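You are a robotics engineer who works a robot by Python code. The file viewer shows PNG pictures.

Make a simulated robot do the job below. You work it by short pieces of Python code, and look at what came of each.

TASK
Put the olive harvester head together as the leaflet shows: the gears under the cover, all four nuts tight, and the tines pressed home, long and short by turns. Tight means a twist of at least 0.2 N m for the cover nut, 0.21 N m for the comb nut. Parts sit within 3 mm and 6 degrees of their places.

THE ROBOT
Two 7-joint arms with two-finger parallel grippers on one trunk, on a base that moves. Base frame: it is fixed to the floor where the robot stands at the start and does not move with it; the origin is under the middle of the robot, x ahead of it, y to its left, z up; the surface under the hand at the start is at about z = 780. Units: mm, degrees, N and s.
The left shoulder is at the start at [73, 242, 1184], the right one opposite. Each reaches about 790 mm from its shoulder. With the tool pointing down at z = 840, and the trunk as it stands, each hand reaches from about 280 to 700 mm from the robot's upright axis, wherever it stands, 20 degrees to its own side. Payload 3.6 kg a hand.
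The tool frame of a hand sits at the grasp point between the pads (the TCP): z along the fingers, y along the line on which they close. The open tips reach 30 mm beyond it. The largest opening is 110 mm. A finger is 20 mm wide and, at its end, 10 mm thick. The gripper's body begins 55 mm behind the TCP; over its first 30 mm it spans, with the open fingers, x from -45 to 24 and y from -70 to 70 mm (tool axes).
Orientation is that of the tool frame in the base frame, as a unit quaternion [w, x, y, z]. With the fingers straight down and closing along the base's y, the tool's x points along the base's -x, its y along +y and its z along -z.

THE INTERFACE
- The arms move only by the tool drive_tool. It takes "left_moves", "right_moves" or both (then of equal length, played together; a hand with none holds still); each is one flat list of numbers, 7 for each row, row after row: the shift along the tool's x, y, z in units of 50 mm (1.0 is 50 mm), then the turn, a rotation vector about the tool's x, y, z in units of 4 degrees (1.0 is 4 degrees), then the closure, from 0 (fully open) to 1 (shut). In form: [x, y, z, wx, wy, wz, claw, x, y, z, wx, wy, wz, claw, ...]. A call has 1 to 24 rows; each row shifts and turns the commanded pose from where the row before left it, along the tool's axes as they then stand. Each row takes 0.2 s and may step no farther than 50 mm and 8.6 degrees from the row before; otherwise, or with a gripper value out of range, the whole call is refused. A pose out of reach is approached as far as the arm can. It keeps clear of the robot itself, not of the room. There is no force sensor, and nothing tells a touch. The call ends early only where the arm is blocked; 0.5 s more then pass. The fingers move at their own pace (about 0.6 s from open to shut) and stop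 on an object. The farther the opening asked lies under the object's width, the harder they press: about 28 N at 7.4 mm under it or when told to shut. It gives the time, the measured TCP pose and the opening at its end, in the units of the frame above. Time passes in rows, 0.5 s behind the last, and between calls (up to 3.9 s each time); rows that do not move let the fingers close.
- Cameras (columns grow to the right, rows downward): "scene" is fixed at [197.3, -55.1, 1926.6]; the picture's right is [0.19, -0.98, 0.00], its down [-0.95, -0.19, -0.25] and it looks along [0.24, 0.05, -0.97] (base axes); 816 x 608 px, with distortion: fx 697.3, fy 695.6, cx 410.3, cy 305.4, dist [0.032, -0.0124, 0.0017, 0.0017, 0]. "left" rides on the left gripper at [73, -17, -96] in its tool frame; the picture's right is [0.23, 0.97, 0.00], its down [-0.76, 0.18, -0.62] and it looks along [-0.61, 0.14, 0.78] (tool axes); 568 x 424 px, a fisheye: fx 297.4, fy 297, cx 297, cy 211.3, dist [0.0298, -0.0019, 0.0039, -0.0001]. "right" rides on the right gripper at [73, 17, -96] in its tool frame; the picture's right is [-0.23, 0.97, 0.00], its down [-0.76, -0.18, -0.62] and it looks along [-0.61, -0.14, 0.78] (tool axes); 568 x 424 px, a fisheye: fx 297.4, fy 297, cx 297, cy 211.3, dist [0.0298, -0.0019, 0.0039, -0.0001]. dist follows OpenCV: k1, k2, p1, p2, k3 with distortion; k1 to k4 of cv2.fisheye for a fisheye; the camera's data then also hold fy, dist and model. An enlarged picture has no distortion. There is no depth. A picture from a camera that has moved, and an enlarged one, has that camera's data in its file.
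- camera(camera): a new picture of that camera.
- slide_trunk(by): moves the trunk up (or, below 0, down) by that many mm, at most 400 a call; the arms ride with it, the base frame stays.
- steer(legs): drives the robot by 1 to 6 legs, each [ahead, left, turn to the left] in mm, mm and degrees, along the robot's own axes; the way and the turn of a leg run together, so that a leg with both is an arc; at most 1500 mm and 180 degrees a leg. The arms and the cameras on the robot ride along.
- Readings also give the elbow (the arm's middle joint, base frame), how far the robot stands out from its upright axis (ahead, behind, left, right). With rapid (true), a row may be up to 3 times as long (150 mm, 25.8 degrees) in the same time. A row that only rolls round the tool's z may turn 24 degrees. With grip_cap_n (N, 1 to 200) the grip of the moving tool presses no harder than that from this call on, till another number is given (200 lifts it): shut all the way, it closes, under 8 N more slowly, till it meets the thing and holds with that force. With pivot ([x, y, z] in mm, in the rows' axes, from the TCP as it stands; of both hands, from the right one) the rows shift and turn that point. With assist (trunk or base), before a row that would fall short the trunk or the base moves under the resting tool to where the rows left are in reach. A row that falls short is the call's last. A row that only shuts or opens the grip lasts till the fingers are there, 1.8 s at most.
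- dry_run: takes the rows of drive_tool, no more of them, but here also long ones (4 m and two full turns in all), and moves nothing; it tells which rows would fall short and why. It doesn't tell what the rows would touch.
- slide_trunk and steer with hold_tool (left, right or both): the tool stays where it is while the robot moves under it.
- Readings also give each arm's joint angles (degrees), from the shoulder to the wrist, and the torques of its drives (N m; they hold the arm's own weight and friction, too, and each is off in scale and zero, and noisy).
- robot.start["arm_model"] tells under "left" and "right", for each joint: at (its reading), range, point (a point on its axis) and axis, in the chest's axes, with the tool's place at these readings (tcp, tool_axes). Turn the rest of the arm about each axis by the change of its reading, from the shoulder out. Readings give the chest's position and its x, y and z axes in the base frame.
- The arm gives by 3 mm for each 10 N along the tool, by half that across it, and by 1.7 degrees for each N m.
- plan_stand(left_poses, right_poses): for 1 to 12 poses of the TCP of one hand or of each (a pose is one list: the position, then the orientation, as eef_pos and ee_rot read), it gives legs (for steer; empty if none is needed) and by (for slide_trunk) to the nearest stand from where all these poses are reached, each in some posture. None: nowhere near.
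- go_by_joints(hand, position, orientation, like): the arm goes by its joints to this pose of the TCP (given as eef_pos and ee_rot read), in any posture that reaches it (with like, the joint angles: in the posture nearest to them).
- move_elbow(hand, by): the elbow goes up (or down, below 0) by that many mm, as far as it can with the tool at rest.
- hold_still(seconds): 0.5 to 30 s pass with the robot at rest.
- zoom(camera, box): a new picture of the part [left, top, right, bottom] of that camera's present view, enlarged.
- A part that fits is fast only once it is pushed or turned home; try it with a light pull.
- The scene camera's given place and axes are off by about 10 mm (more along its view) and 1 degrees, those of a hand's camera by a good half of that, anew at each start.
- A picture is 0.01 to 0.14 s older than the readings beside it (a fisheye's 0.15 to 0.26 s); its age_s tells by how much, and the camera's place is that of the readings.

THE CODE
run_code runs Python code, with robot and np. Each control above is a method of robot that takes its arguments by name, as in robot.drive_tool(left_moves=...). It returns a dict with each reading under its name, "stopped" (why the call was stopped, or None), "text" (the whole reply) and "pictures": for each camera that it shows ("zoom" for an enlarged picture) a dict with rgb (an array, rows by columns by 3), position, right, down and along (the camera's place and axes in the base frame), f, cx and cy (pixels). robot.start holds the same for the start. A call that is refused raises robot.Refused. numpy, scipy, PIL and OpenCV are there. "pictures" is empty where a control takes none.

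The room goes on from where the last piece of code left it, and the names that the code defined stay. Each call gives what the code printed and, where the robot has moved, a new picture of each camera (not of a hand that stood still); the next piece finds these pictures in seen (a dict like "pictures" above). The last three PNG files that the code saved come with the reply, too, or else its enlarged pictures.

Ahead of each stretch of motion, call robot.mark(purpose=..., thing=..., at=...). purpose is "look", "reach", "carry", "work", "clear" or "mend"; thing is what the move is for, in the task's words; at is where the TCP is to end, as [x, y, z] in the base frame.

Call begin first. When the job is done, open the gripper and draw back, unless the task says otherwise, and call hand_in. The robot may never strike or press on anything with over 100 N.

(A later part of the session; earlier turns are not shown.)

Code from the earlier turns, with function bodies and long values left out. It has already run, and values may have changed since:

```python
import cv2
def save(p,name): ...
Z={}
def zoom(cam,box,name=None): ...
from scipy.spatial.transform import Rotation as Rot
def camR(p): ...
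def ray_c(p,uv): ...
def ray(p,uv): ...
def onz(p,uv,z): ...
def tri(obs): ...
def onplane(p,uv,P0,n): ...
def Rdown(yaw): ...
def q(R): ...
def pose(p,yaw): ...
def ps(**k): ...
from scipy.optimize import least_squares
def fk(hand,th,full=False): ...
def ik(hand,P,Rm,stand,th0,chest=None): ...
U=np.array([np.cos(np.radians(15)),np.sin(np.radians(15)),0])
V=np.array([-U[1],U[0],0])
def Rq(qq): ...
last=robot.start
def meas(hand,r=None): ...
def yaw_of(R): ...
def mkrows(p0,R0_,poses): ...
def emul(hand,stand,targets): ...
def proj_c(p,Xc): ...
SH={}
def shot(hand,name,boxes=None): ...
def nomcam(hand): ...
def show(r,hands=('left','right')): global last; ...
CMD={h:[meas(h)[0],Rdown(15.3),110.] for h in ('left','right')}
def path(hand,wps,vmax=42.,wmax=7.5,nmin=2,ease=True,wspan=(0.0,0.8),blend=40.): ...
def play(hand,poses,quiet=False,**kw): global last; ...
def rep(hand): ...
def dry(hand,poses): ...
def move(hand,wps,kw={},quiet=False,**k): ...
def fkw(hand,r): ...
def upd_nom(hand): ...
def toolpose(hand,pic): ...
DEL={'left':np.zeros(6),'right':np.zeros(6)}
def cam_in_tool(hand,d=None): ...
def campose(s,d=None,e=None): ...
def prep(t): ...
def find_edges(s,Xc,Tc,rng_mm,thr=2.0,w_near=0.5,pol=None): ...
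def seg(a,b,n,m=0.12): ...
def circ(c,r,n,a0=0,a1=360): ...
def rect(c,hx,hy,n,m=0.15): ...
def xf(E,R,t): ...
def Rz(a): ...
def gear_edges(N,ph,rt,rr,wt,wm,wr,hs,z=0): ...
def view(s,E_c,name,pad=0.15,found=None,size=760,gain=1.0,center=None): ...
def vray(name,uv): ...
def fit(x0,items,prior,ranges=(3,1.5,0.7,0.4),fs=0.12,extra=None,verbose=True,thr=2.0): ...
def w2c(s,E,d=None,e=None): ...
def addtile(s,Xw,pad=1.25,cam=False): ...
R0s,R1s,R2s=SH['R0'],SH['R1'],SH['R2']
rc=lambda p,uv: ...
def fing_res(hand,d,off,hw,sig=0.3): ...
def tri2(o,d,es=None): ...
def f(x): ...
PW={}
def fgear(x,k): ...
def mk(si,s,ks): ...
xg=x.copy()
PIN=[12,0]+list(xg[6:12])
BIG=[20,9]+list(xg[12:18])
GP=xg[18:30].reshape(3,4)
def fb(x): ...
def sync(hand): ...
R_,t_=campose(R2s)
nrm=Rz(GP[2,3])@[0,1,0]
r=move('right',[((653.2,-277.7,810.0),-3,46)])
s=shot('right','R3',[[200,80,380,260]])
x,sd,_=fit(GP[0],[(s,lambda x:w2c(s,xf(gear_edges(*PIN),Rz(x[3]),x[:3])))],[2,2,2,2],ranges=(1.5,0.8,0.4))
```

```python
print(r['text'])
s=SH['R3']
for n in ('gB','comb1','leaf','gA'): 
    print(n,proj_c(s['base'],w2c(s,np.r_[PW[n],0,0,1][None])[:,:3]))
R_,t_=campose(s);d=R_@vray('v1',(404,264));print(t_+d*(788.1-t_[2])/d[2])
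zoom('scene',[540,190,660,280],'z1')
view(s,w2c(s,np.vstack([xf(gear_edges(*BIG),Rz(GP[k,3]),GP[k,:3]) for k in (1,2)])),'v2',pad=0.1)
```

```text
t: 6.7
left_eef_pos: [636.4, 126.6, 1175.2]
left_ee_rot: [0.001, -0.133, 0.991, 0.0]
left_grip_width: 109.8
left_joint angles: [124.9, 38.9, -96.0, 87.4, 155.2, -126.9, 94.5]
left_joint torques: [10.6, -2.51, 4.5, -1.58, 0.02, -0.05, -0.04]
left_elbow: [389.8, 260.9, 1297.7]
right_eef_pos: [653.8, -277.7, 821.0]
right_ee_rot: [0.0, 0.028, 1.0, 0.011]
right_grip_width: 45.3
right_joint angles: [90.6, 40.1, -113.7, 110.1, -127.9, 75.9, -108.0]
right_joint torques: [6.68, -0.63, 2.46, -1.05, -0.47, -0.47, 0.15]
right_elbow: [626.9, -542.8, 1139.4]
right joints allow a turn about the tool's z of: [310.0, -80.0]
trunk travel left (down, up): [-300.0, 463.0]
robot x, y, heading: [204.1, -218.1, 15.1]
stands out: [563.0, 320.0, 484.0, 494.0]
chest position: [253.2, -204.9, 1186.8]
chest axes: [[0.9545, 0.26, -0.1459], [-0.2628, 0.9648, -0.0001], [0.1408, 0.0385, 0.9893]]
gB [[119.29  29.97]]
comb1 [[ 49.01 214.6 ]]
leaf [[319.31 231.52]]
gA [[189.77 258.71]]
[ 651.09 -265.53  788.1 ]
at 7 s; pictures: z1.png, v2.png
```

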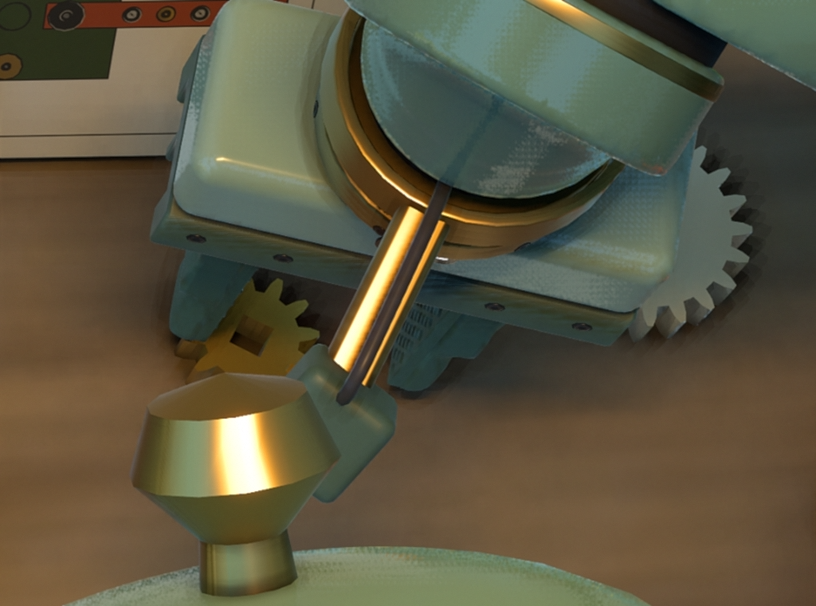

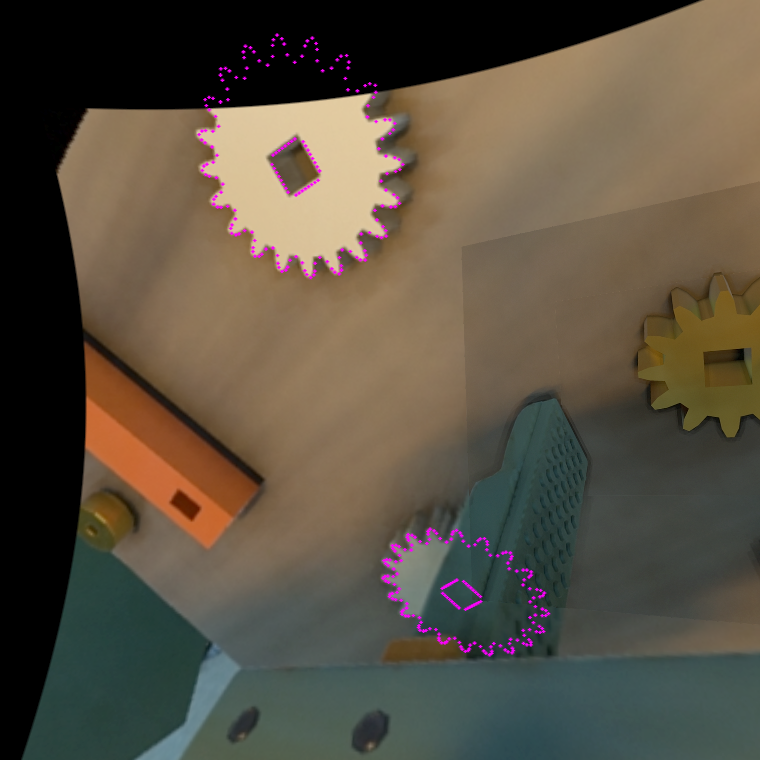

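```python
s=SH['R3'];addtile(s,circ((651,-265.5,788),19,8))
def f6(x,G): return xf(gear_edges(*G),Rot.from_rotvec(np.radians([x[4],x[5],0])).as_matrix()@Rz(x[3]),x[:3])
x,sd,_=fit([651.1,-265.5,788.1,-19,0,0],[(s,lambda x:w2c(s,f6(x,PIN)))],[2,2,2,3,3,3],ranges=(1.5,0.8,0.4));print(x,sd)
view(s,w2c(s,f6(x,PIN)),'v1',pad=0.5,size=700)
P,R=toolpose('right',s['base']);print(P,P+R@[0,23,30],P+R@[0,30,30])
th0=np.array([100.6,41.3,-111.9,116.5,-122.2,84.4,-113.2]);th1=np.array([90.6,40.1,-113.7,110.1,-127.9,75.9,-108.0]);A=np.array(last['chest axes']).T
tip=lambda th:A@(fk('right',th)[0]+fk('right',th)[1]@[0,0,30])
for i in range(7):
    th=th1.copy();th[i]=th0[i];print(i+1,tip(th)-tip(th1))
```

```text
n [116] med [0.02]
[ 650.41 -265.5   789.44  -18.38    0.53    0.07] [0.24 0.05 0.47 0.16 0.54 0.49]
[ 653.9  -278.58  820.53] [ 655.15 -255.01  791.  ] [ 655.53 -248.02  791.14]
1 [60.71 16.55 66.29]
2 [ 3.44 -7.7  -0.18]
3 [5.67 9.95 8.79]
4 [-41.45  11.57   8.32]
5 [-19.7    0.38   0.92]
6 [-11.17 -25.91   1.27]
7 [0.   0.01 0.  ]
at 7 s; pictures: v1.png
```

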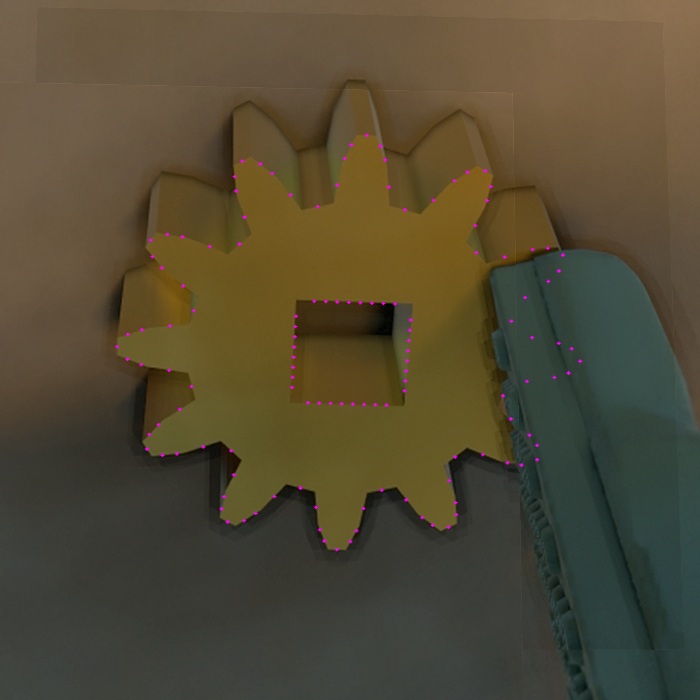

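```python
GP[0]=[650.8,-265.5,788.5,-18.4]
robot.mark(purpose='mend',thing='small gear',at=[650.8,-265.5,830])
c=CMD['right'];p=c[0]
ps_=[(p+[0,0,8],c[1],46),(p+[0,0,15],c[1],46),(p+[0,0,20],c[1],46),(p+[-0.5,3,21],c[1],46),(p+[-1.6,9,21],Rdown(-3.3),46),(np.array([650.8,-265.5,831]),Rdown(-3.4),46)]
r=play('right',ps_)
s=shot('right','R4',[[200,80,380,260]]);addtile(s,circ(GP[0,:3],19,8))
x,sd,_=fit(GP[0],[(s,lambda x:w2c(s,xf(gear_edges(*PIN),Rz(x[3]),x[:3])))],[2,2,2,2],ranges=(2,1.5,0.8,0.4));print(x,sd,toolpose('right',s['base'])[0])
view(s,w2c(s,xf(gear_edges(*PIN),Rz(x[3]),x[:3])),'v1',pad=0.9,size=500)
```

```text
right t 8.3 P [ 651.5 -267.1  832.8] yaw -3.8 dP [ 0.7 -1.6  1.8] dR [ 0.    0.   -0.38] w 46.1 J [92.3, 38.0, -113.3, 110.9, -127.7, 78.9, -106.1] T [13.45, -1.12, 7.36, 1.16, 0.05, -0.13, 0.18] ch [255.1, -204.3, 1186.5]
n [1] med [0.01]
[ 649.66 -265.83  787.98  -18.12] [1.03 1.94 1.84 1.96] [ 650.57 -266.62  832.94]
at 8 s; pictures: scene, right, v1.png
```

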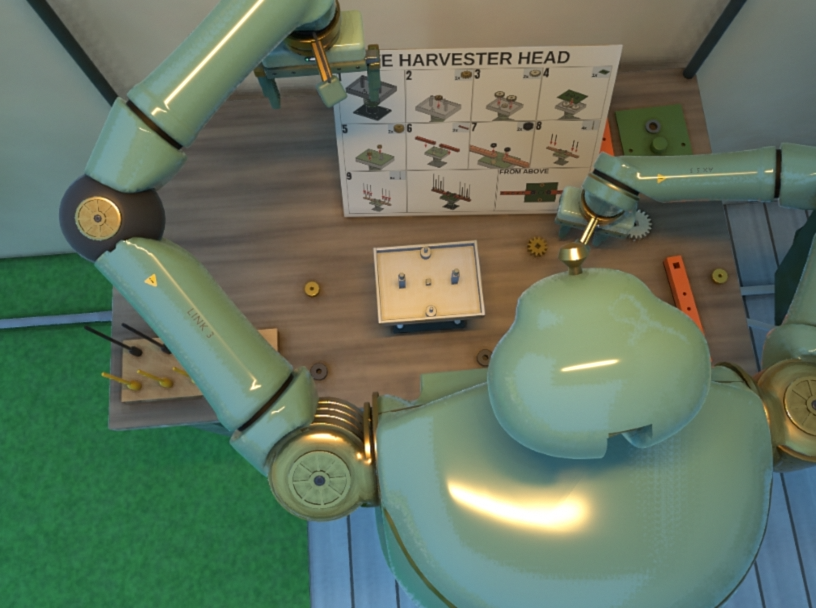

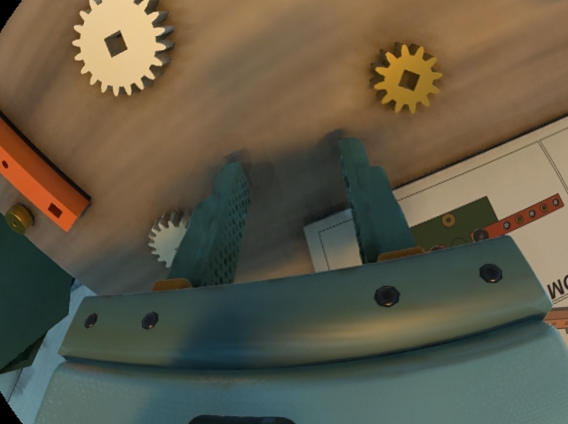

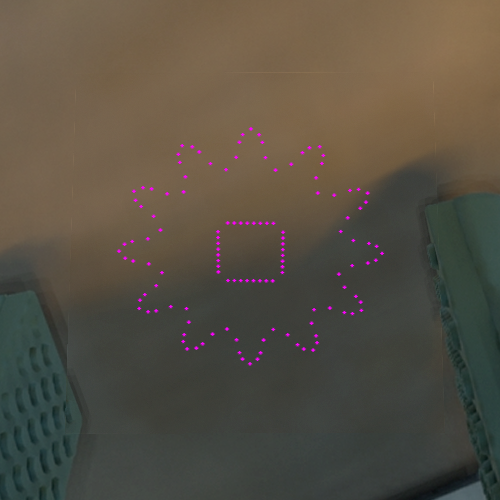

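```python
s=SH['R4'];R_,t_=campose(s);d=R_@rc(s['base'],(410.5,79));c0=t_+d*(788.3-t_[2])/d[2];print(c0)
addtile(s,circ(c0,20,8))
def fit_gear(s,G,c0,yaws,zs=1.0,rg=(2,1.2,0.6,0.4)):
    best=None
    for y in yaws:
        x,sd,obs=fit(np.r_[c0,y],[(s,lambda x:w2c(s,xf(gear_edges(*G),Rz(x[3]),x[:3])))],[2,2,zs,6],ranges=rg,verbose=False)
        X=w2c(s,xf(gear_edges(*G),Rz(x[3]),x[:3]));I,M,N,D,Zc=obs[0];rr=np.abs(((X[I,:2]/X[I,2:3]-M)*N).sum(1)*Zc);sc=(rr<0.15).sum()
        if best is None or sc>best[0]: best=(sc,x,sd,len(X))
    print('gear',best[0],'/',best[3],best[1],best[2]);return best[1]
x=fit_gear(s,PIN,c0,np.arange(-45,45,7.5));GP[0]=x
view(s,w2c(s,xf(gear_edges(*PIN),Rz(x[3]),x[:3])),'v1',pad=0.5,size=500)
print(x[:3]@U,x[:3]@V)
```

```text
[ 627.07 -200.25  788.3 ]
gear 128 / 128 [ 627.14 -201.41  789.73  -31.32] [0.11 0.1  0.33 0.11]
553.6384183640433 -356.8663501870903
at 8 s; pictures: v1.png
```

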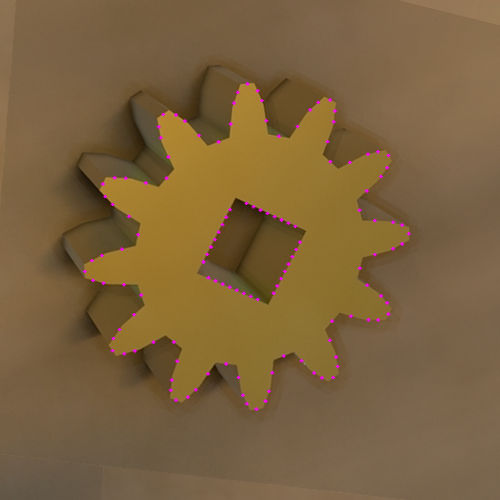

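```python
sync('right')
robot.mark(purpose='reach',thing='small gear',at=[627.2,-201.2,812.5])
def setw(ps_,w,i0=0): return [(p,R,w if i>=i0 else ps_[0][2]) for i,(p,R,_) in enumerate(ps_)]
ps_=setw(path('right',[((642,-240,842),-9,None),((627.2,-201.2,834),-16.3,None)],vmax=25),56)
r=play('right',ps_)
s=shot('right','R5',[[200,80,380,260]]);addtile(s,circ(GP[0,:3],19,8))
x=fit_gear(s,PIN,GP[0,:3],[GP[0,3]]);print(toolpose('right',s['base'])[0])
view(s,w2c(s,xf(gear_edges(*PIN),Rz(x[3]),x[:3])),'v1',pad=0.9,size=400)
```

```text
sync right [ 650.57 -266.62  832.94] dP [-0.23 -1.12  1.94] dR [ 0.02 -0.18 -0.32]
right t 9.9 P [ 627.7 -200.9  834. ] yaw -16.4 dP [0.5 0.3 0. ] dR [ 0.24  0.08 -0.14] w 56.3 J [89.2, 27.3, -109.3, 107.3, -129.7, 83.4, -88.1] T [14.84, -1.22, 8.45, 1.47, 0.19, 0.05, 0.11] ch [255.1, -204.2, 1186.5]
gear 123 / 128 [ 627.76 -203.03  790.68  -31.22] [0.14 0.09 0.32 0.11]
[ 627.96 -202.4   833.61]
at 10 s; pictures: scene, right, v1.png
```

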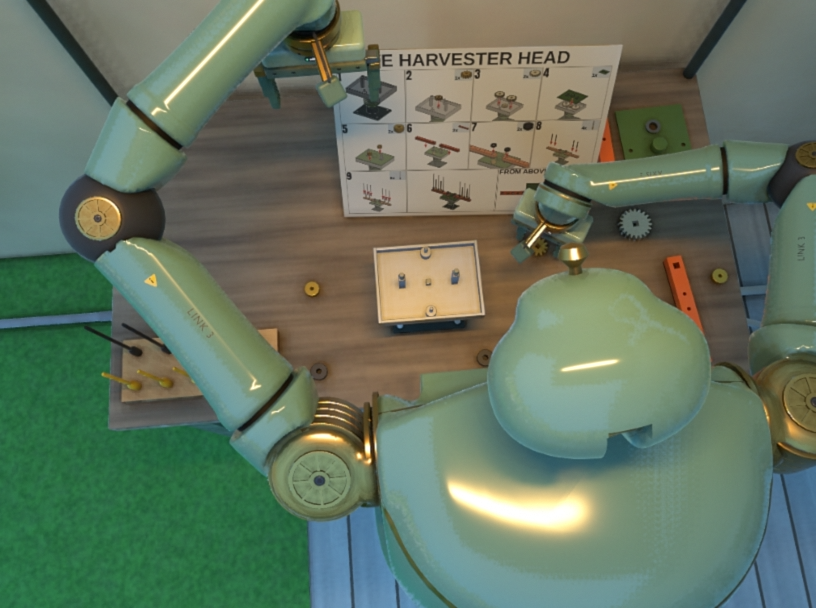

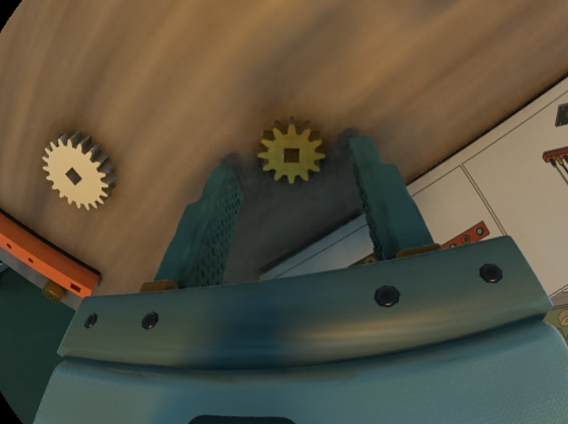

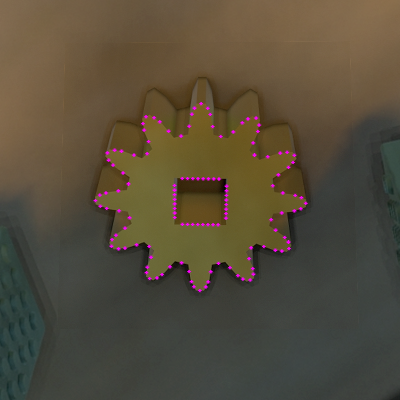

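```python
p1=last['pictures']['right'];p2=SH['R5']['base'];p3=robot.camera(camera='right')['pictures']['right']
for p in (p1,p2,p3,seen['right']): print(p['position'],p['age_s'],cv2.phaseCorrelate(p['rgb'][:130,:,0].astype(np.float32),p3['rgb'][:130,:,0].astype(np.float32))[0])
sync('right');g=x.copy()
c=CMD['right'];tgt=np.array([g[0],g[1],813.2]);Rt=Rdown(g[3]+15)
ps_=[(c[0]+(tgt-c[0])*np.array([min(1,2*a),min(1,2*a),a]),Rt,56) for a in (0.25,0.55,0.85,1.0,1.0)]
r=play('right',ps_)
s=shot('right','R6',[[200,80,380,260]]);addtile(s,circ(GP[0,:3],19,8))
x=fit_gear(s,PIN,g[:3],[g[3]]);P,R=toolpose('right',s['base']);print(P,R.T@(x[:3]-P))
view(s,w2c(s,xf(gear_edges(*PIN),Rz(x[3]),x[:3])),'v1',pad=0.9,size=400)
```

```text
Traceback (most recent call last):
  File "code28", line 2, in <module>
    p1=last['pictures']['right'];p2=SH['R5']['base'];p3=robot.camera(camera='right')['pictures']['right']
       ~~~~~~~~~~~~~~~~^^^^^^^^^
KeyError: 'right'
at 10 s; pictures: none, as the robot has not moved
```

```python
p2=SH['R5']['base'];p3=robot.camera(camera='right')['pictures']['right']
for p in (p2,p3,seen['right']): print(p['position'],p['age_s'],cv2.phaseCorrelate(p['rgb'][:130,:,0].astype(np.float32),p3['rgb'][:130,:,0].astype(np.float32))[0])
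for t in SH['R5']['tiles']: print(t['position'],t['age_s'])
s=shot('right','R5b',[[200,80,380,260]]);addtile(s,circ(GP[0,:3],19,8))
x=fit_gear(s,PIN,GP[0,:3],[GP[0,3]]);P,R=toolpose('right',s['base']);print(P,R.T@(x[:3]-P))
P,R=toolpose('right',SH['R5']['base']);print(P)
```

```text
[ 564.3 -166.4  929.1] 0.23 (0.012505901112035644, 0.503829159216167)
[ 564.3 -166.4  929.1] 0.23 (0.0, 0.5)
[ 564.3 -166.4  929.1] 0.23 (0.0021556527724442276, 0.5248604519123177)
[ 564.3 -166.4  929.1] 0.23
[ 564.3 -166.4  929.1] 0.23
gear 123 / 128 [ 627.76 -203.03  790.68  -31.22] [0.14 0.09 0.32 0.11]
[ 627.96 -202.4   833.61] [-0.03 -0.79 42.93]
[ 627.96 -202.4   833.61]
at 10 s; pictures: 113_zoom.png, 114_zoom.png
```

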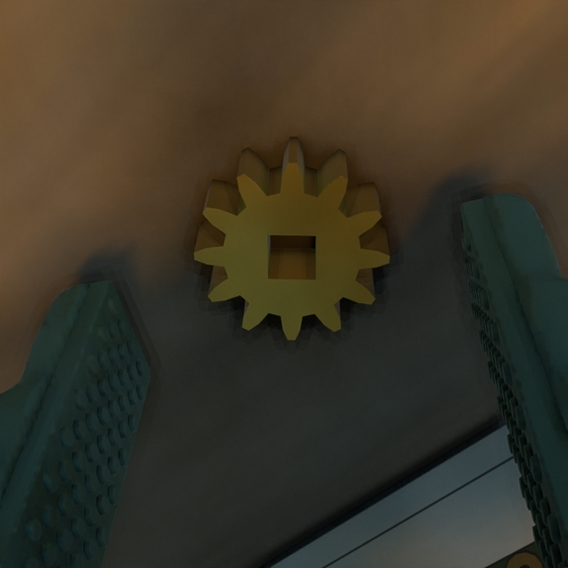

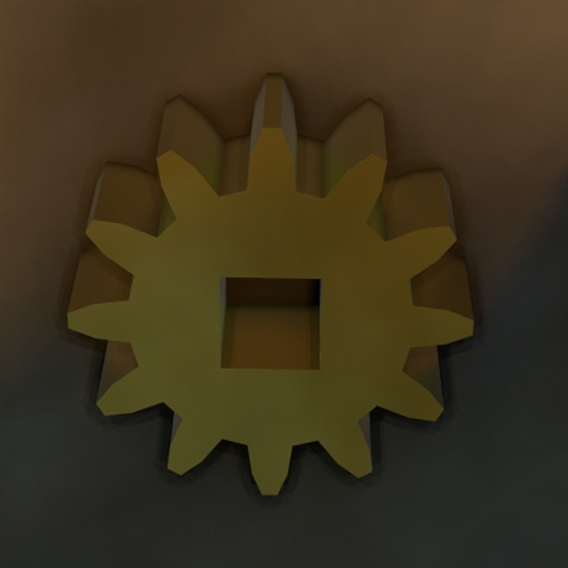

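```python
def sync(hand,quiet=False):
    pic=robot.camera(camera=hand)['pictures'][hand]
    P,R=toolpose(hand,pic);c=CMD[hand]
    if not quiet: print('sync',hand,P,'dP',P-c[0],'dR',np.degrees((Rot.from_matrix(R)*c[1].inv()).as_rotvec()))
    CMD[hand]=[P,Rot.from_matrix(R),c[2]]
sync('right');g=x.copy()
c=CMD['right'];tgt=np.array([g[0],g[1],813.0]);Rt=Rdown(g[3]+15)
ps_=[(c[0]+(tgt-c[0])*np.array([min(1,2*a),min(1,2*a),a]),Rt,56) for a in (0.25,0.55,0.85,1.0,1.0)]
r=play('right',ps_)
s=shot('right','R6',[[200,80,380,260]]);addtile(s,circ(GP[0,:3],19,8))
x=fit_gear(s,PIN,g[:3],[g[3]]);P,R=toolpose('right',s['base']);print(P,R.T@(x[:3]-P))
view(s,w2c(s,xf(gear_edges(*PIN),Rz(x[3]),x[:3])),'v1',pad=0.9,size=400)
```

```text
sync right [ 627.96 -202.4   833.61] dP [ 0.76 -1.2  -0.39] dR [ 0.18  0.01 -0.1 ]
right t 11.1 P [ 628.1 -203.   813.1] yaw -16.3 dP [0.34 0.03 0.1 ] dR [ 0.13  0.1  -0.11] w 56.3 J [86.9, 26.6, -110.1, 104.9, -130.9, 81.3, -88.1] T [14.54, -0.95, 7.99, 1.64, 0.12, 0.0, 0.18] ch [255.1, -204.2, 1186.5]
gear 118 / 128 [ 627.21 -203.37  788.93  -31.23] [0.15 0.1  0.29 0.11]
[ 628.18 -203.15  811.15] [ 0.88 -0.5  22.22]
at 11 s; pictures: scene, right, v1.png
```

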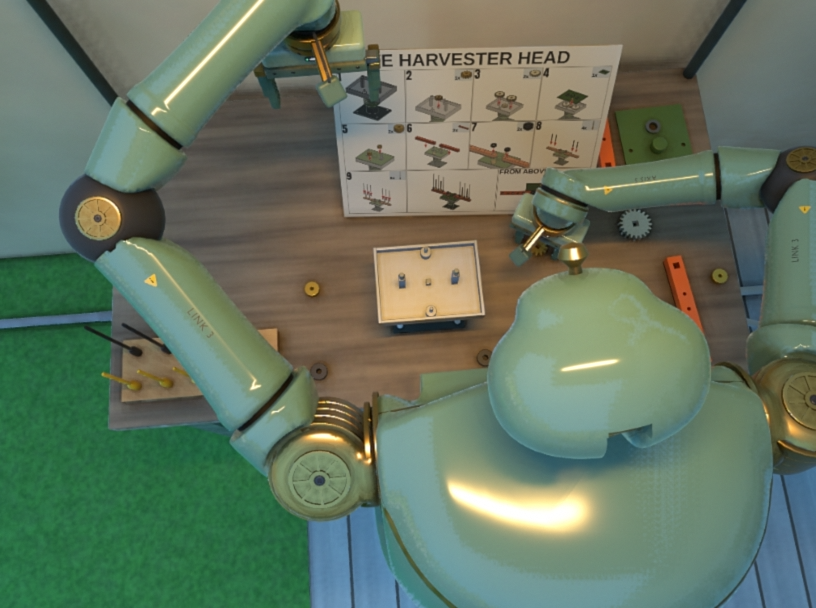

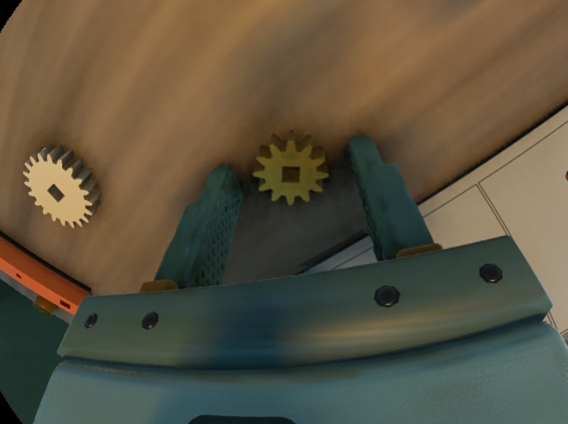

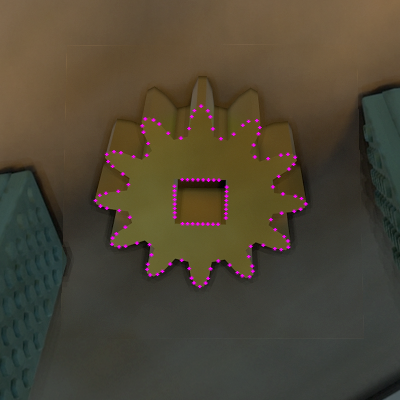

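```python
def grip(hand,w,**kw):
    c=CMD[hand];return play(hand,[(c[0],c[1],w)],**kw)
r=grip('right',0)
h2=Z['h2'];a2=Z['a2']
HN=dict(ax=60,ay=80,w=4,d=14,ps=7.5,zp=-2,sy=40,ss=9.5,zs=22,rs=4,zt=34,bx=48,rb=8,zb=0,rc=2.5,zc=14)
def hpts(H):
    return dict(FL=(H['ax'],H['ay'],0),FR=(H['ax'],-H['ay'],0),NL=(-H['ax'],H['ay'],0),NR=(-H['ax'],-H['ay'],0),
     FLi=(H['ax']-H['w'],H['ay']-H['w'],0),FRi=(H['ax']-H['w'],-H['ay']+H['w'],0),NLi=(-H['ax']+H['w'],H['ay']-H['w'],0),NRi=(-H['ax']+H['w'],-H['ay']+H['w'],0),
     FLb=(H['ax']-H['w'],H['ay']-H['w'],-H['d']),FRb=(H['ax']-H['w'],-H['ay']+H['w'],-H['d']),
     peg=(0,0,H['zp']),pegb=(-H['ps']/2,0,-H['d']),pegl=(-H['ps']/2,H['ps']/2,H['zp']),pegr=(-H['ps']/2,-H['ps']/2,H['zp']),
     Lt=(0,H['sy'],H['zt']),Rt=(0,-H['sy'],H['zt']),Lb=(-H['ss']/2,H['sy'],-H['d']),Rb=(-H['ss']/2,-H['sy'],-H['d']),
     Rs1=(-H['ss']/2,-H['sy']+H['ss']/2,H['zs']),Rs2=(-H['ss']/2,-H['sy']-H['ss']/2,H['zs']),Ls1=(-H['ss']/2,H['sy']+H['ss']/2,H['zs']),Ls2=(-H['ss']/2,H['sy']-H['ss']/2,H['zs']),
     Fb=(H['bx'],0,H['zb']),Nb=(-H['bx'],0,H['zb']),Ft=(H['bx'],0,H['zc']),Nt=(-H['bx'],0,H['zc']))
obsS=dict(FL=(60,98),FR=(695,51),NL=(92,564),NR=(744,512),FLi=(77,112),FRi=(680,67),NLi=(107,547),NRi=(727,498),FLb=(81,130),FRb=(676,86),peg=(398,303),pegb=(398,332),pegl=(385,318),pegr=(414,316),Lt=(233,264),Rt=(572,238),Lb=(238,348),Rb=(559,322),Rs1=(549,276),Rs2=(590,273),Ls1=(215,299),Ls2=(255,296),Fb=(382,123),Nb=(414,486),Ft=(383,102),Nt=(417,472))
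obsA=dict(FL=(452,384),FR=(145,512),NL=(405,143),NR=(49,322),NLi=(398,157),NRi=(61,327),FRi=(148,502),peg=(254,353),Rt=(190,432),Ft=(288,445),Nt=(231,276),Nb=(223,264),Fb=(281,428),Rb=(167,372),FRb=(146,487))
obs1=dict(FL=(527,45),FR=(425,50),Ft=(483,41))
keys=[k for k in HN if k not in('rs','rb','rc')]
def f(x):
    H=dict(HN);H.update(zip(keys,x[10:]));P=hpts(H);W=lambda k:Rz(x[3])@P[k]+x[:3];out=[]
    Rs=Rot.from_rotvec(np.radians(x[4:7])).as_matrix()@camR(h2);ts=h2['position']+x[7:10]
    for k,uv in obsS.items(): out+=list((proj_c(h2,Rs.T@(W(k)-ts))[0]-uv)/1.2)
    R_,t_=campose(R0s)
    for k,uv in obsA.items(): out+=list((proj_c(a2,R_.T@(W(k)-t_))[0]-uv)/1.5)
    R_,t_=campose(R1s)
    for k,uv in obs1.items(): out+=list((proj_c(R1s['base'],R_.T@(W(k)-t_))[0]-uv)/1.0)
    return np.r_[out,x[4:7]/1,x[7:10]/12]
sol=least_squares(f,np.r_[497,-27,900,15,np.zeros(6),[HN[k] for k in keys]],loss='soft_l1');print(sol.x[:10],sol.cost);print(dict(zip(keys,np.round(sol.x[10:],1).tolist())));print(sol.fun.round(1))
HN.update(zip(keys,sol.x[10:]));HP=sol.x[:4].copy();SCD=sol.x[4:10].copy()
```

```text
right t 12.0 P [ 627.7 -202.8  813.4] yaw -16.3 dP [-0.06  0.23  0.4 ] dR [ 0.03  0.23 -0.11] w 32.7 J [86.9, 26.5, -110.1, 104.9, -130.7, 81.4, -88.1] T [14.7, -1.15, 7.68, 1.66, -0.02, -0.06, 0.14] ch [254.9, -204.3, 1186.5]
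[499.49 -31.18 903.79  14.5    0.14  -0.33  -1.    -2.11  -3.37  -4.05] 19.833844038177798
{'ax': 59.9, 'ay': 79.9, 'w': 4.0, 'd': 13.6, 'ps': 7.2, 'zp': -0.5, 'sy': 40.4, 'ss': 9.5, 'zs': 29.6, 'zt': 42.6, 'bx': 47.1, 'zb': -0.7, 'zc': 14.5}
[ 0.1 -0.1 -0.1 -0.3 -0.  -1.5  0.7  0.3  0.2 -0.1  0.4 -0.   0.3 -1.7 -0.3 -0.3 -0.9 -0.3 -0.2 -0.7  0.   0.1  0.  -0.1 -0.2  0.1 -0.1 -0.   0.  -0.1 -0.5  0.3 -0.4
  0.3  0.1  1.7  1.  -0.9 -0.3 -0.9  0.4  1.  -0.   1.   0.1  0.2  0.3  1.1  0.3  0.9 -0.8 -0.1 -1.1 -0.4 -0.7 -0.9 -0.7 -0.5  0.4  0.3 -1.5  0.   0.1 -0.7  0.1  0.2
  0.3  0.1  0.8  0.2  1.3  0.3  0.3 -0.3  0.4  0.2  0.2  1.7 -0.3 -0.9 -1.   1.2  0.9  1.5 -0.8  1.6  3.  -1.5  0.1 -0.3 -1.  -0.2 -0.3 -0.3]
at 12 s; pictures: scene, right
```

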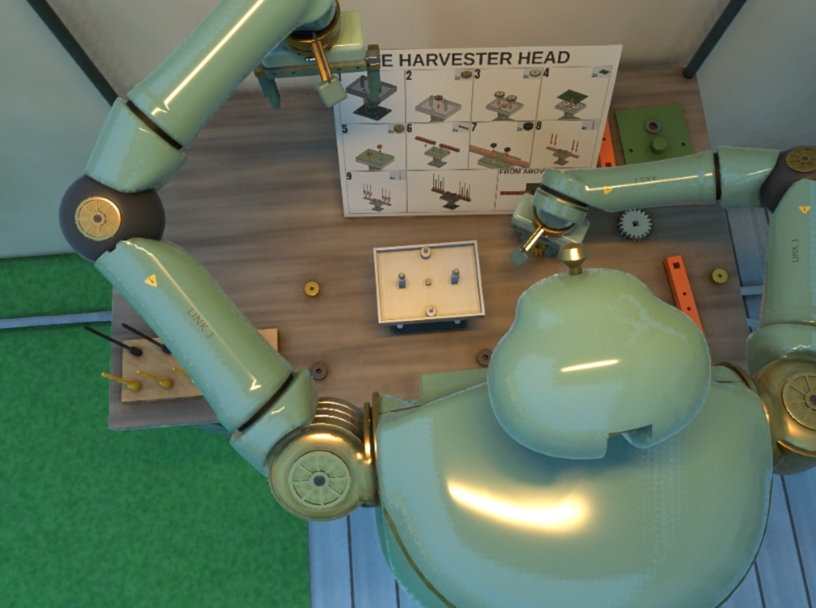

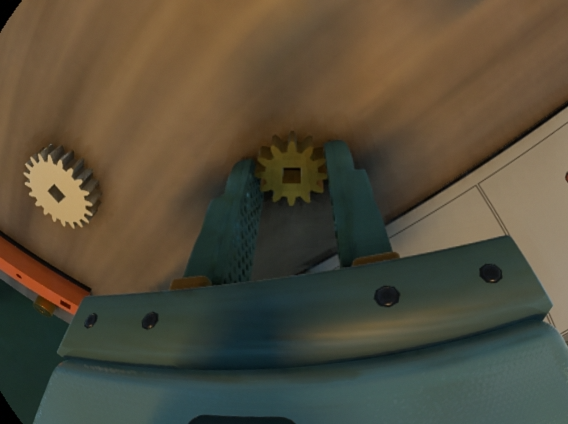

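```python
def still(ps_,n=1): return ps_+[ps_[-1]]*n
def go(hand,wps,w=None,n=1,kw={},**k):
    ps_=path(hand,wps,**k)
    if w is not None: ps_=setw(ps_,w)
    t=dry(hand,ps_)
    if 'every row' not in t: raise RuntimeError(t)
    return play(hand,still(ps_,n),**kw)
_shot=shot
def shot(hand,name,boxes=None):
    s=_shot(hand,name,boxes);s['cmd']=(CMD[hand][0].copy(),CMD[hand][1],CMD[hand][2]);return s
robot.mark(purpose='carry',thing='small gear',at=[499.5,-31.2,925])
r=go('right',[((622,-196,900),-22,None),((592,-152,1000),-40,None),((499.5,-31.2,1000),-60.5,None)],blend=60)
s=shot('right','R7');addtile(s,circ((0,0,0),1,4)*0+np.c_[(circ((0,0,22),19,4)[:,:3]-cam_in_tool('right')[1])@cam_in_tool('right')[0],np.zeros((4,3))],cam=True)
def housing(H,parts='rim floor peg shafts studs boss'):
    ax,ay,w,d=H['ax'],H['ay'],H['w'],H['d'];E=[]
    if 'rim' in parts: E+=[rect((0,0,0),ax,ay,24,0.06),rect((0,0,0),ax-w,ay-w,24,0.06)]
    if 'peg' in parts: E+=[rect((0,0,H['zp']),H['ps']/2,H['ps']/2,5,0.25)]
    if 'shafts' in parts:
        for sg in (1,-1): E+=[circ((0,sg*H['sy'],H['zt']),H['rs'],20)]
    if 'studs' in parts:
        for sg in (1,-1): E+=[circ((sg*H['bx'],0,H['zc']),H['rc'],16)]
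    if 'boss' in parts:
        for sg in (1,-1): E+=[circ((sg*H['bx'],0,H['zb']),H['rb'],24)]
    return np.vstack(E)
view(s,w2c(s,xf(housing(HN),Rz(HP[3]),HP[:3])),'v1',pad=0.05,size=1000)
```

```text
right t 14.5 P [499.5 -28.5 997.5] yaw -60.7 dP [ 0.   2.7 -2.5] dR [-0.1   0.06 -0.17] w 32.7 J [101.0, -6.2, -90.8, 98.9, -122.2, 107.7, -33.6] T [14.0, -0.26, 9.04, -0.12, 0.15, -0.02, 0.14] ch [255.5, -204.5, 1185.2]
at 15 s; pictures: scene, right, v1.png
```

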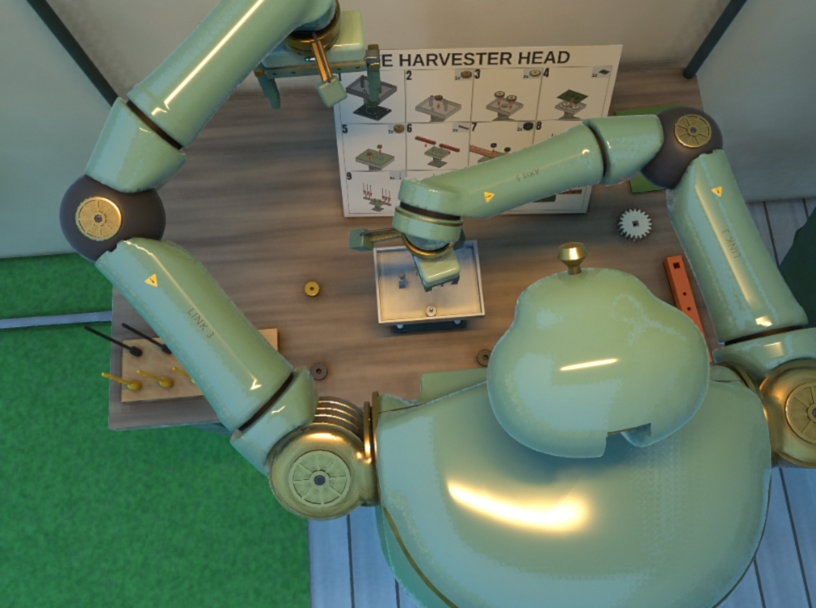

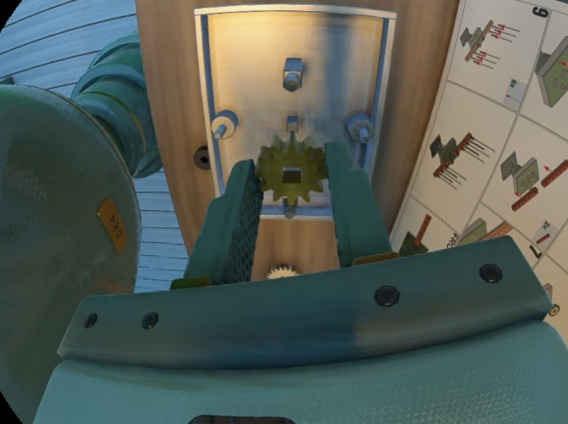

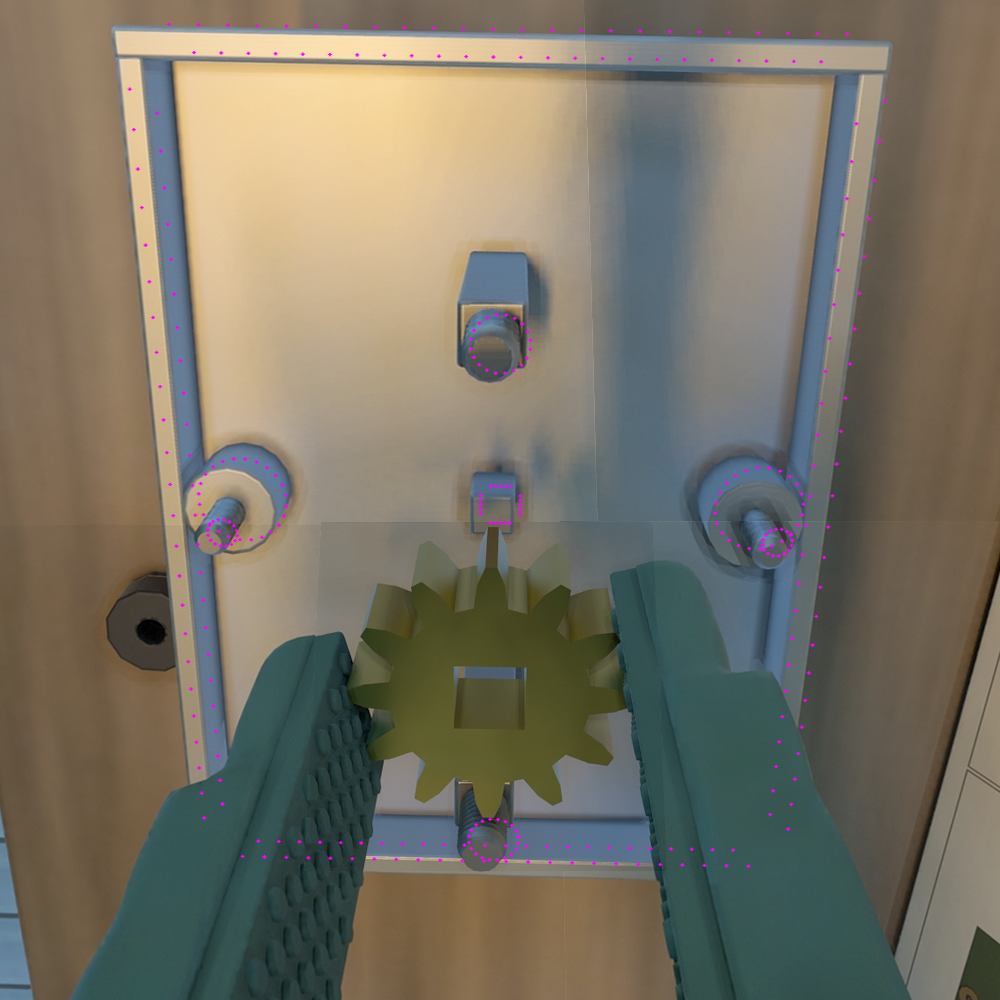

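```python
def c2t(hand,Xc): Rc,tc=cam_in_tool(hand);return Xc@Rc.T+tc
def t2c(hand,E): Rc,tc=cam_in_tool(hand);return np.c_[(E[:,:3]-tc)@Rc,E[:,3:6]@Rc,E[:,6:]]
def occl(hand,w,held=None):
    def m(E):
        Xt=c2t(hand,E[:,:3]);tc=cam_in_tool(hand)[1];a=np.linspace(0.05,0.985,160)[None,:,None];P=tc+(Xt[:,None,:]-tc)*a
        x,y,z=P[...,0],np.abs(P[...,1]),P[...,2]
        hit=(np.abs(x)<11.3)&(y>w/2-1)&(((z<32)&(y<w/2+12))|((z<12)&(y<w/2+17)));hit|=(z<-53)&(x<26)&(y<72)
        if held is not None: hit|=held(P)
        return ~hit.any(1)
    return m
def cyl(c,r,z0,z1): return lambda P:(np.hypot(P[...,0]-c[0],P[...,1]-c[1])<r)&(P[...,2]>z0)&(P[...,2]<z1)
FL=np.diag([-1.,1,-1])   # part frame (z up) -> tool frame at yaw 0
def Tm(p): return Rot.from_rotvec(np.radians([p[4],p[5],0])).as_matrix()@Rz(p[3]),np.array(p[:3])
def inhand(hand,E,p): R,t=Tm(p);return t2c(hand,xf(E,FL@R,t))
s=SH['R7']
P=hpts(HN);ob=dict(NL=(114,27),FL=(891,43),Nt=(209,539),Ft=(768,552),Lt=(490,357),Rt=(481,848),peg=(492,511))
def f(x):
    R,t=Tm(x);return np.r_[np.concatenate([np.cross(w2c(s,np.r_[R@P[k]+t,0,0,1][None])[0,:3],vray('v1',uv)) for k,uv in ob.items()])/0.3,x[4:]/0.3]
sol=least_squares(f,np.r_[HP,0,0]);print(sol.x,sol.fun.round(1));H6=sol.x
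for c in [(0,0,0),(0,40,35),(47,0,8),(-47,0,8)]: addtile(s,xf(circ(c,14,6),*Tm(H6)))
xg,sd,_=fit([0.8,0,22.2,-15,0,0],[(s,lambda x:inhand('right',gear_edges(*PIN),x),occl('right',34.7))],[1,1,1,3,1.5,1.5],ranges=(1.5,0.8,0.4));print(xg,sd)
view(s,w2c(s,xf(np.vstack([circ((0,40,42.6),4,20),circ((0,0,-13),8,4),rect((0,0,-0.5),3.6,3.6,3)]),*Tm(H6))),'v2_',pad=0.1,size=900)
view(s,w2c(s,xf(np.vstack([circ((-47,0,0),13,20),circ((-47,0,14),4,4)]),*Tm(H6))),'v3_',pad=0.1,size=600)
```

```text
[498.22 -32.46 905.11  14.06   0.28  -0.  ] [-0.5  0.3  0.   0.4  0.7  0.4 -0.2 -1.1 -0.3  0.3 -0.2 -0.1 -0.9 -0.1 -0.   0.7  0.   0.   0.3  0.4  0.1  0.9 -0. ]
n [121] med [0.03]
[  0.01  -0.31  22.68 -14.98   0.03  -0.  ] [0.22 0.07 0.37 0.16 0.4  0.39]
at 15 s; pictures: v2_.png, v3_.png
```

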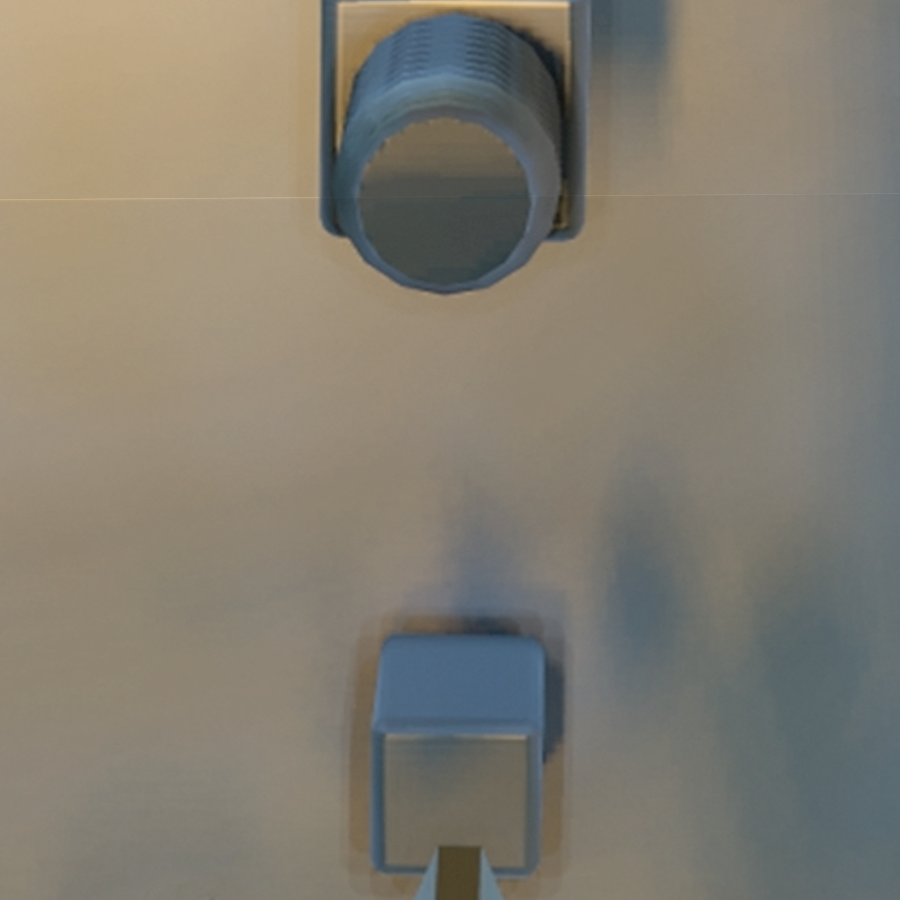

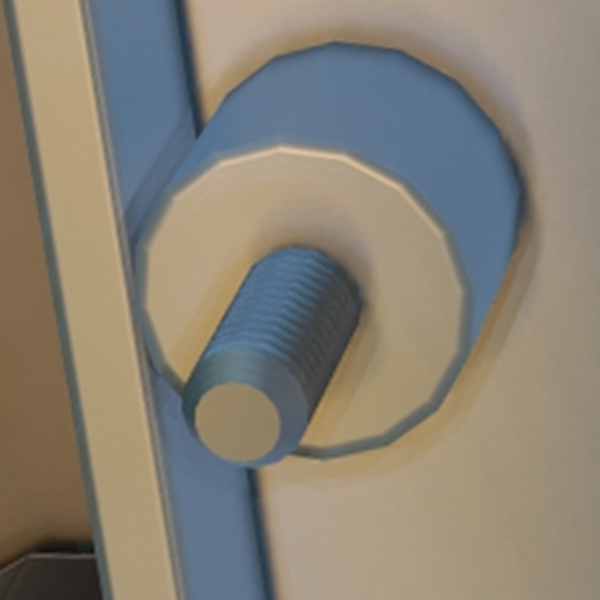

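```python
WARM=np.array([0.85,0.1,-0.52])
def wp(E,pol): return np.c_[E[:,:6],np.tile(pol,(len(E),1))]
def xf(E,R,t): return np.c_[E[:,:3]@R.T+t,E[:,3:6]@R.T,E[:,6:]]
HS=dict(ax=59.5,ay=79.5,w=3.0,ps=7.0,zp=-0.6,sy=40.0,rs=3.1,zt=42.5,bx=47.0,rc=2.1,zc=14.5,ss=9.0,zs=29.6)
def housing(H,parts='rim peg shafts studs'):
    ax,ay,w=H['ax'],H['ay'],H['w'];E=[]
    if 'rim' in parts: E+=[wp(rect((0,0,0),ax,ay,24,0.06),WARM),wp(rect((0,0,0),ax-w,ay-w,24,0.06),-WARM)]
    if 'peg' in parts: E+=[wp(rect((0,0,H['zp']),H['ps']/2,H['ps']/2,6,0.2),WARM)]
    if 'shafts' in parts:
        for sg in (1,-1): E+=[wp(circ((0,sg*H['sy'],H['zt']),H['rs'],24),WARM)]
    if 'studs' in parts:
        for sg in (1,-1): E+=[wp(circ((sg*H['bx'],0,H['zc']),H['rc'],20),WARM)]
    return np.vstack(E)
hk=['ax','ay','w','ps','zp','sy','rs','zt','bx','rc','zc']
def Hd(x): H=dict(HS);H.update(zip(hk,x));return H
s=SH['R7'];GH=xg.copy();mask=occl('right',32.7,cyl((0,0),18.5,22,35.5))
x,sd,obs=fit(np.r_[H6,[HS[k] for k in hk]],[(s,lambda x:w2c(s,xf(housing(Hd(x[6:])),*Tm(x[:6]))),mask)],[2,2,2,1,.5,.5,0.1,0.1,0.5,0.5,0.5,0.3,0.4,0.7,0.5,0.4,0.7],ranges=(1.2,0.7,0.4))
print(x[:6],sd[:6]);print(dict(zip(hk,x[6:].round(2).tolist())));H6=x[:6].copy();HS=Hd(x[6:])
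view(s,w2c(s,xf(housing(HS),*Tm(H6))),'v1',pad=0.05,size=1000,found=obs[0][1])
def rel(s,Pw,Rw):
    P,R=toolpose(s['hand'],s['base']);return R.T@(Pw-P),R.T@Rw
def want(s,p,Tw_R,Tw_t):
    """tool pose (in the frame of shot s) that puts the in-hand part p on the world pose"""
    R,t=Tm(p);Rt=Tw_R@(FL@R).T;return Tw_t-Rt@t,Rt
def to_cmd(s,P,R):
    """a tool pose in the frame of shot s -> the commanded frame"""
    P0,R0_=toolpose(s['hand'],s['base']);cP,cR,_=s['cmd'];return cP+cR.apply(R0_.T@(P-P0)),cR*Rot.from_matrix(R0_.T@R)
Rh,th=Tm(H6)
P,R=want(s,GH,Rh@Rz(-90),th+Rh@[0,0,HS['zp']+12+4]);cP,cR=to_cmd(s,P,R);print(P,cP,yaw_of(cR),np.degrees(cR.as_matrix()[:2,2]))
```

```text
n [196] med [0.04]
[498.43 -32.63 905.97  14.19  -0.16   0.02] [0.04 0.09 0.23 0.04 0.13 0.09]
{'ax': 59.48, 'ay': 79.56, 'w': 3.37, 'ps': 6.72, 'zp': -0.46, 'sy': 39.32, 'rs': 3.48, 'zt': 41.6, 'bx': 47.33, 'rc': 2.03, 'zc': 14.72}
[498.72 -32.37 944.18] [499.9  -36.05 945.84] -60.73713371905685 [-0.04  0.06]
at 15 s; pictures: v1.png
```

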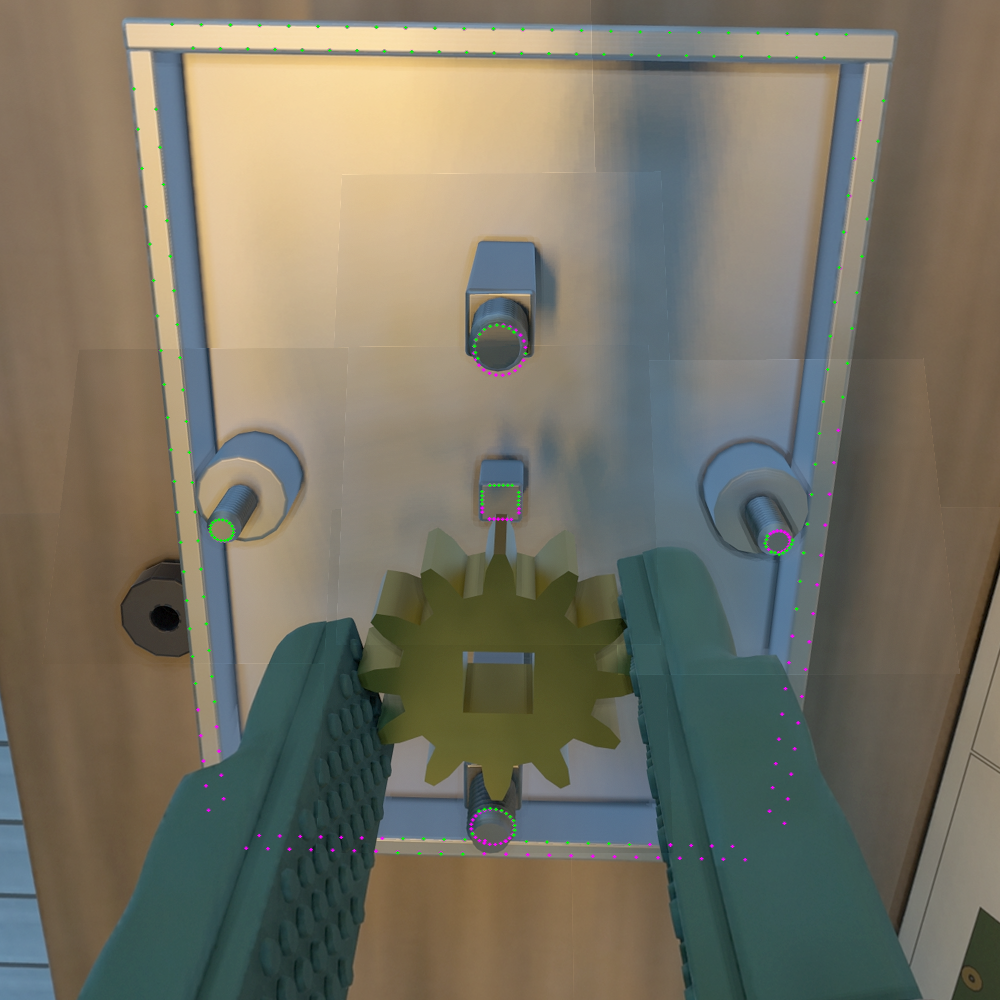

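```python
r=go('right',[(cP,cR,None)],vmax=18)
s=shot('right','R8');addtile(s,t2c('right',circ((0,0,22),19,4)),cam=True)
for c in [(0,40,35),(47,0,8),(-47,0,8),(0,-40,38)]: addtile(s,xf(circ(c,14,6),*Tm(H6)))
view(s,w2c(s,xf(housing(HS),*Tm(H6))),'v1',pad=0.0,size=1000)
```

```text
right t 16.2 P [499.7 -34.3 943.7] yaw -60.7 dP [-0.2   1.75 -2.14] dR [-0.16  0.02  0.07] w 32.7 J [94.1, -5.4, -95.4, 99.1, -127.5, 103.8, -31.9] T [14.08, -2.08, 8.85, 0.53, 0.15, 0.0, 0.21] ch [255.7, -204.4, 1187.0]
at 16 s; pictures: scene, right, v1.png
```

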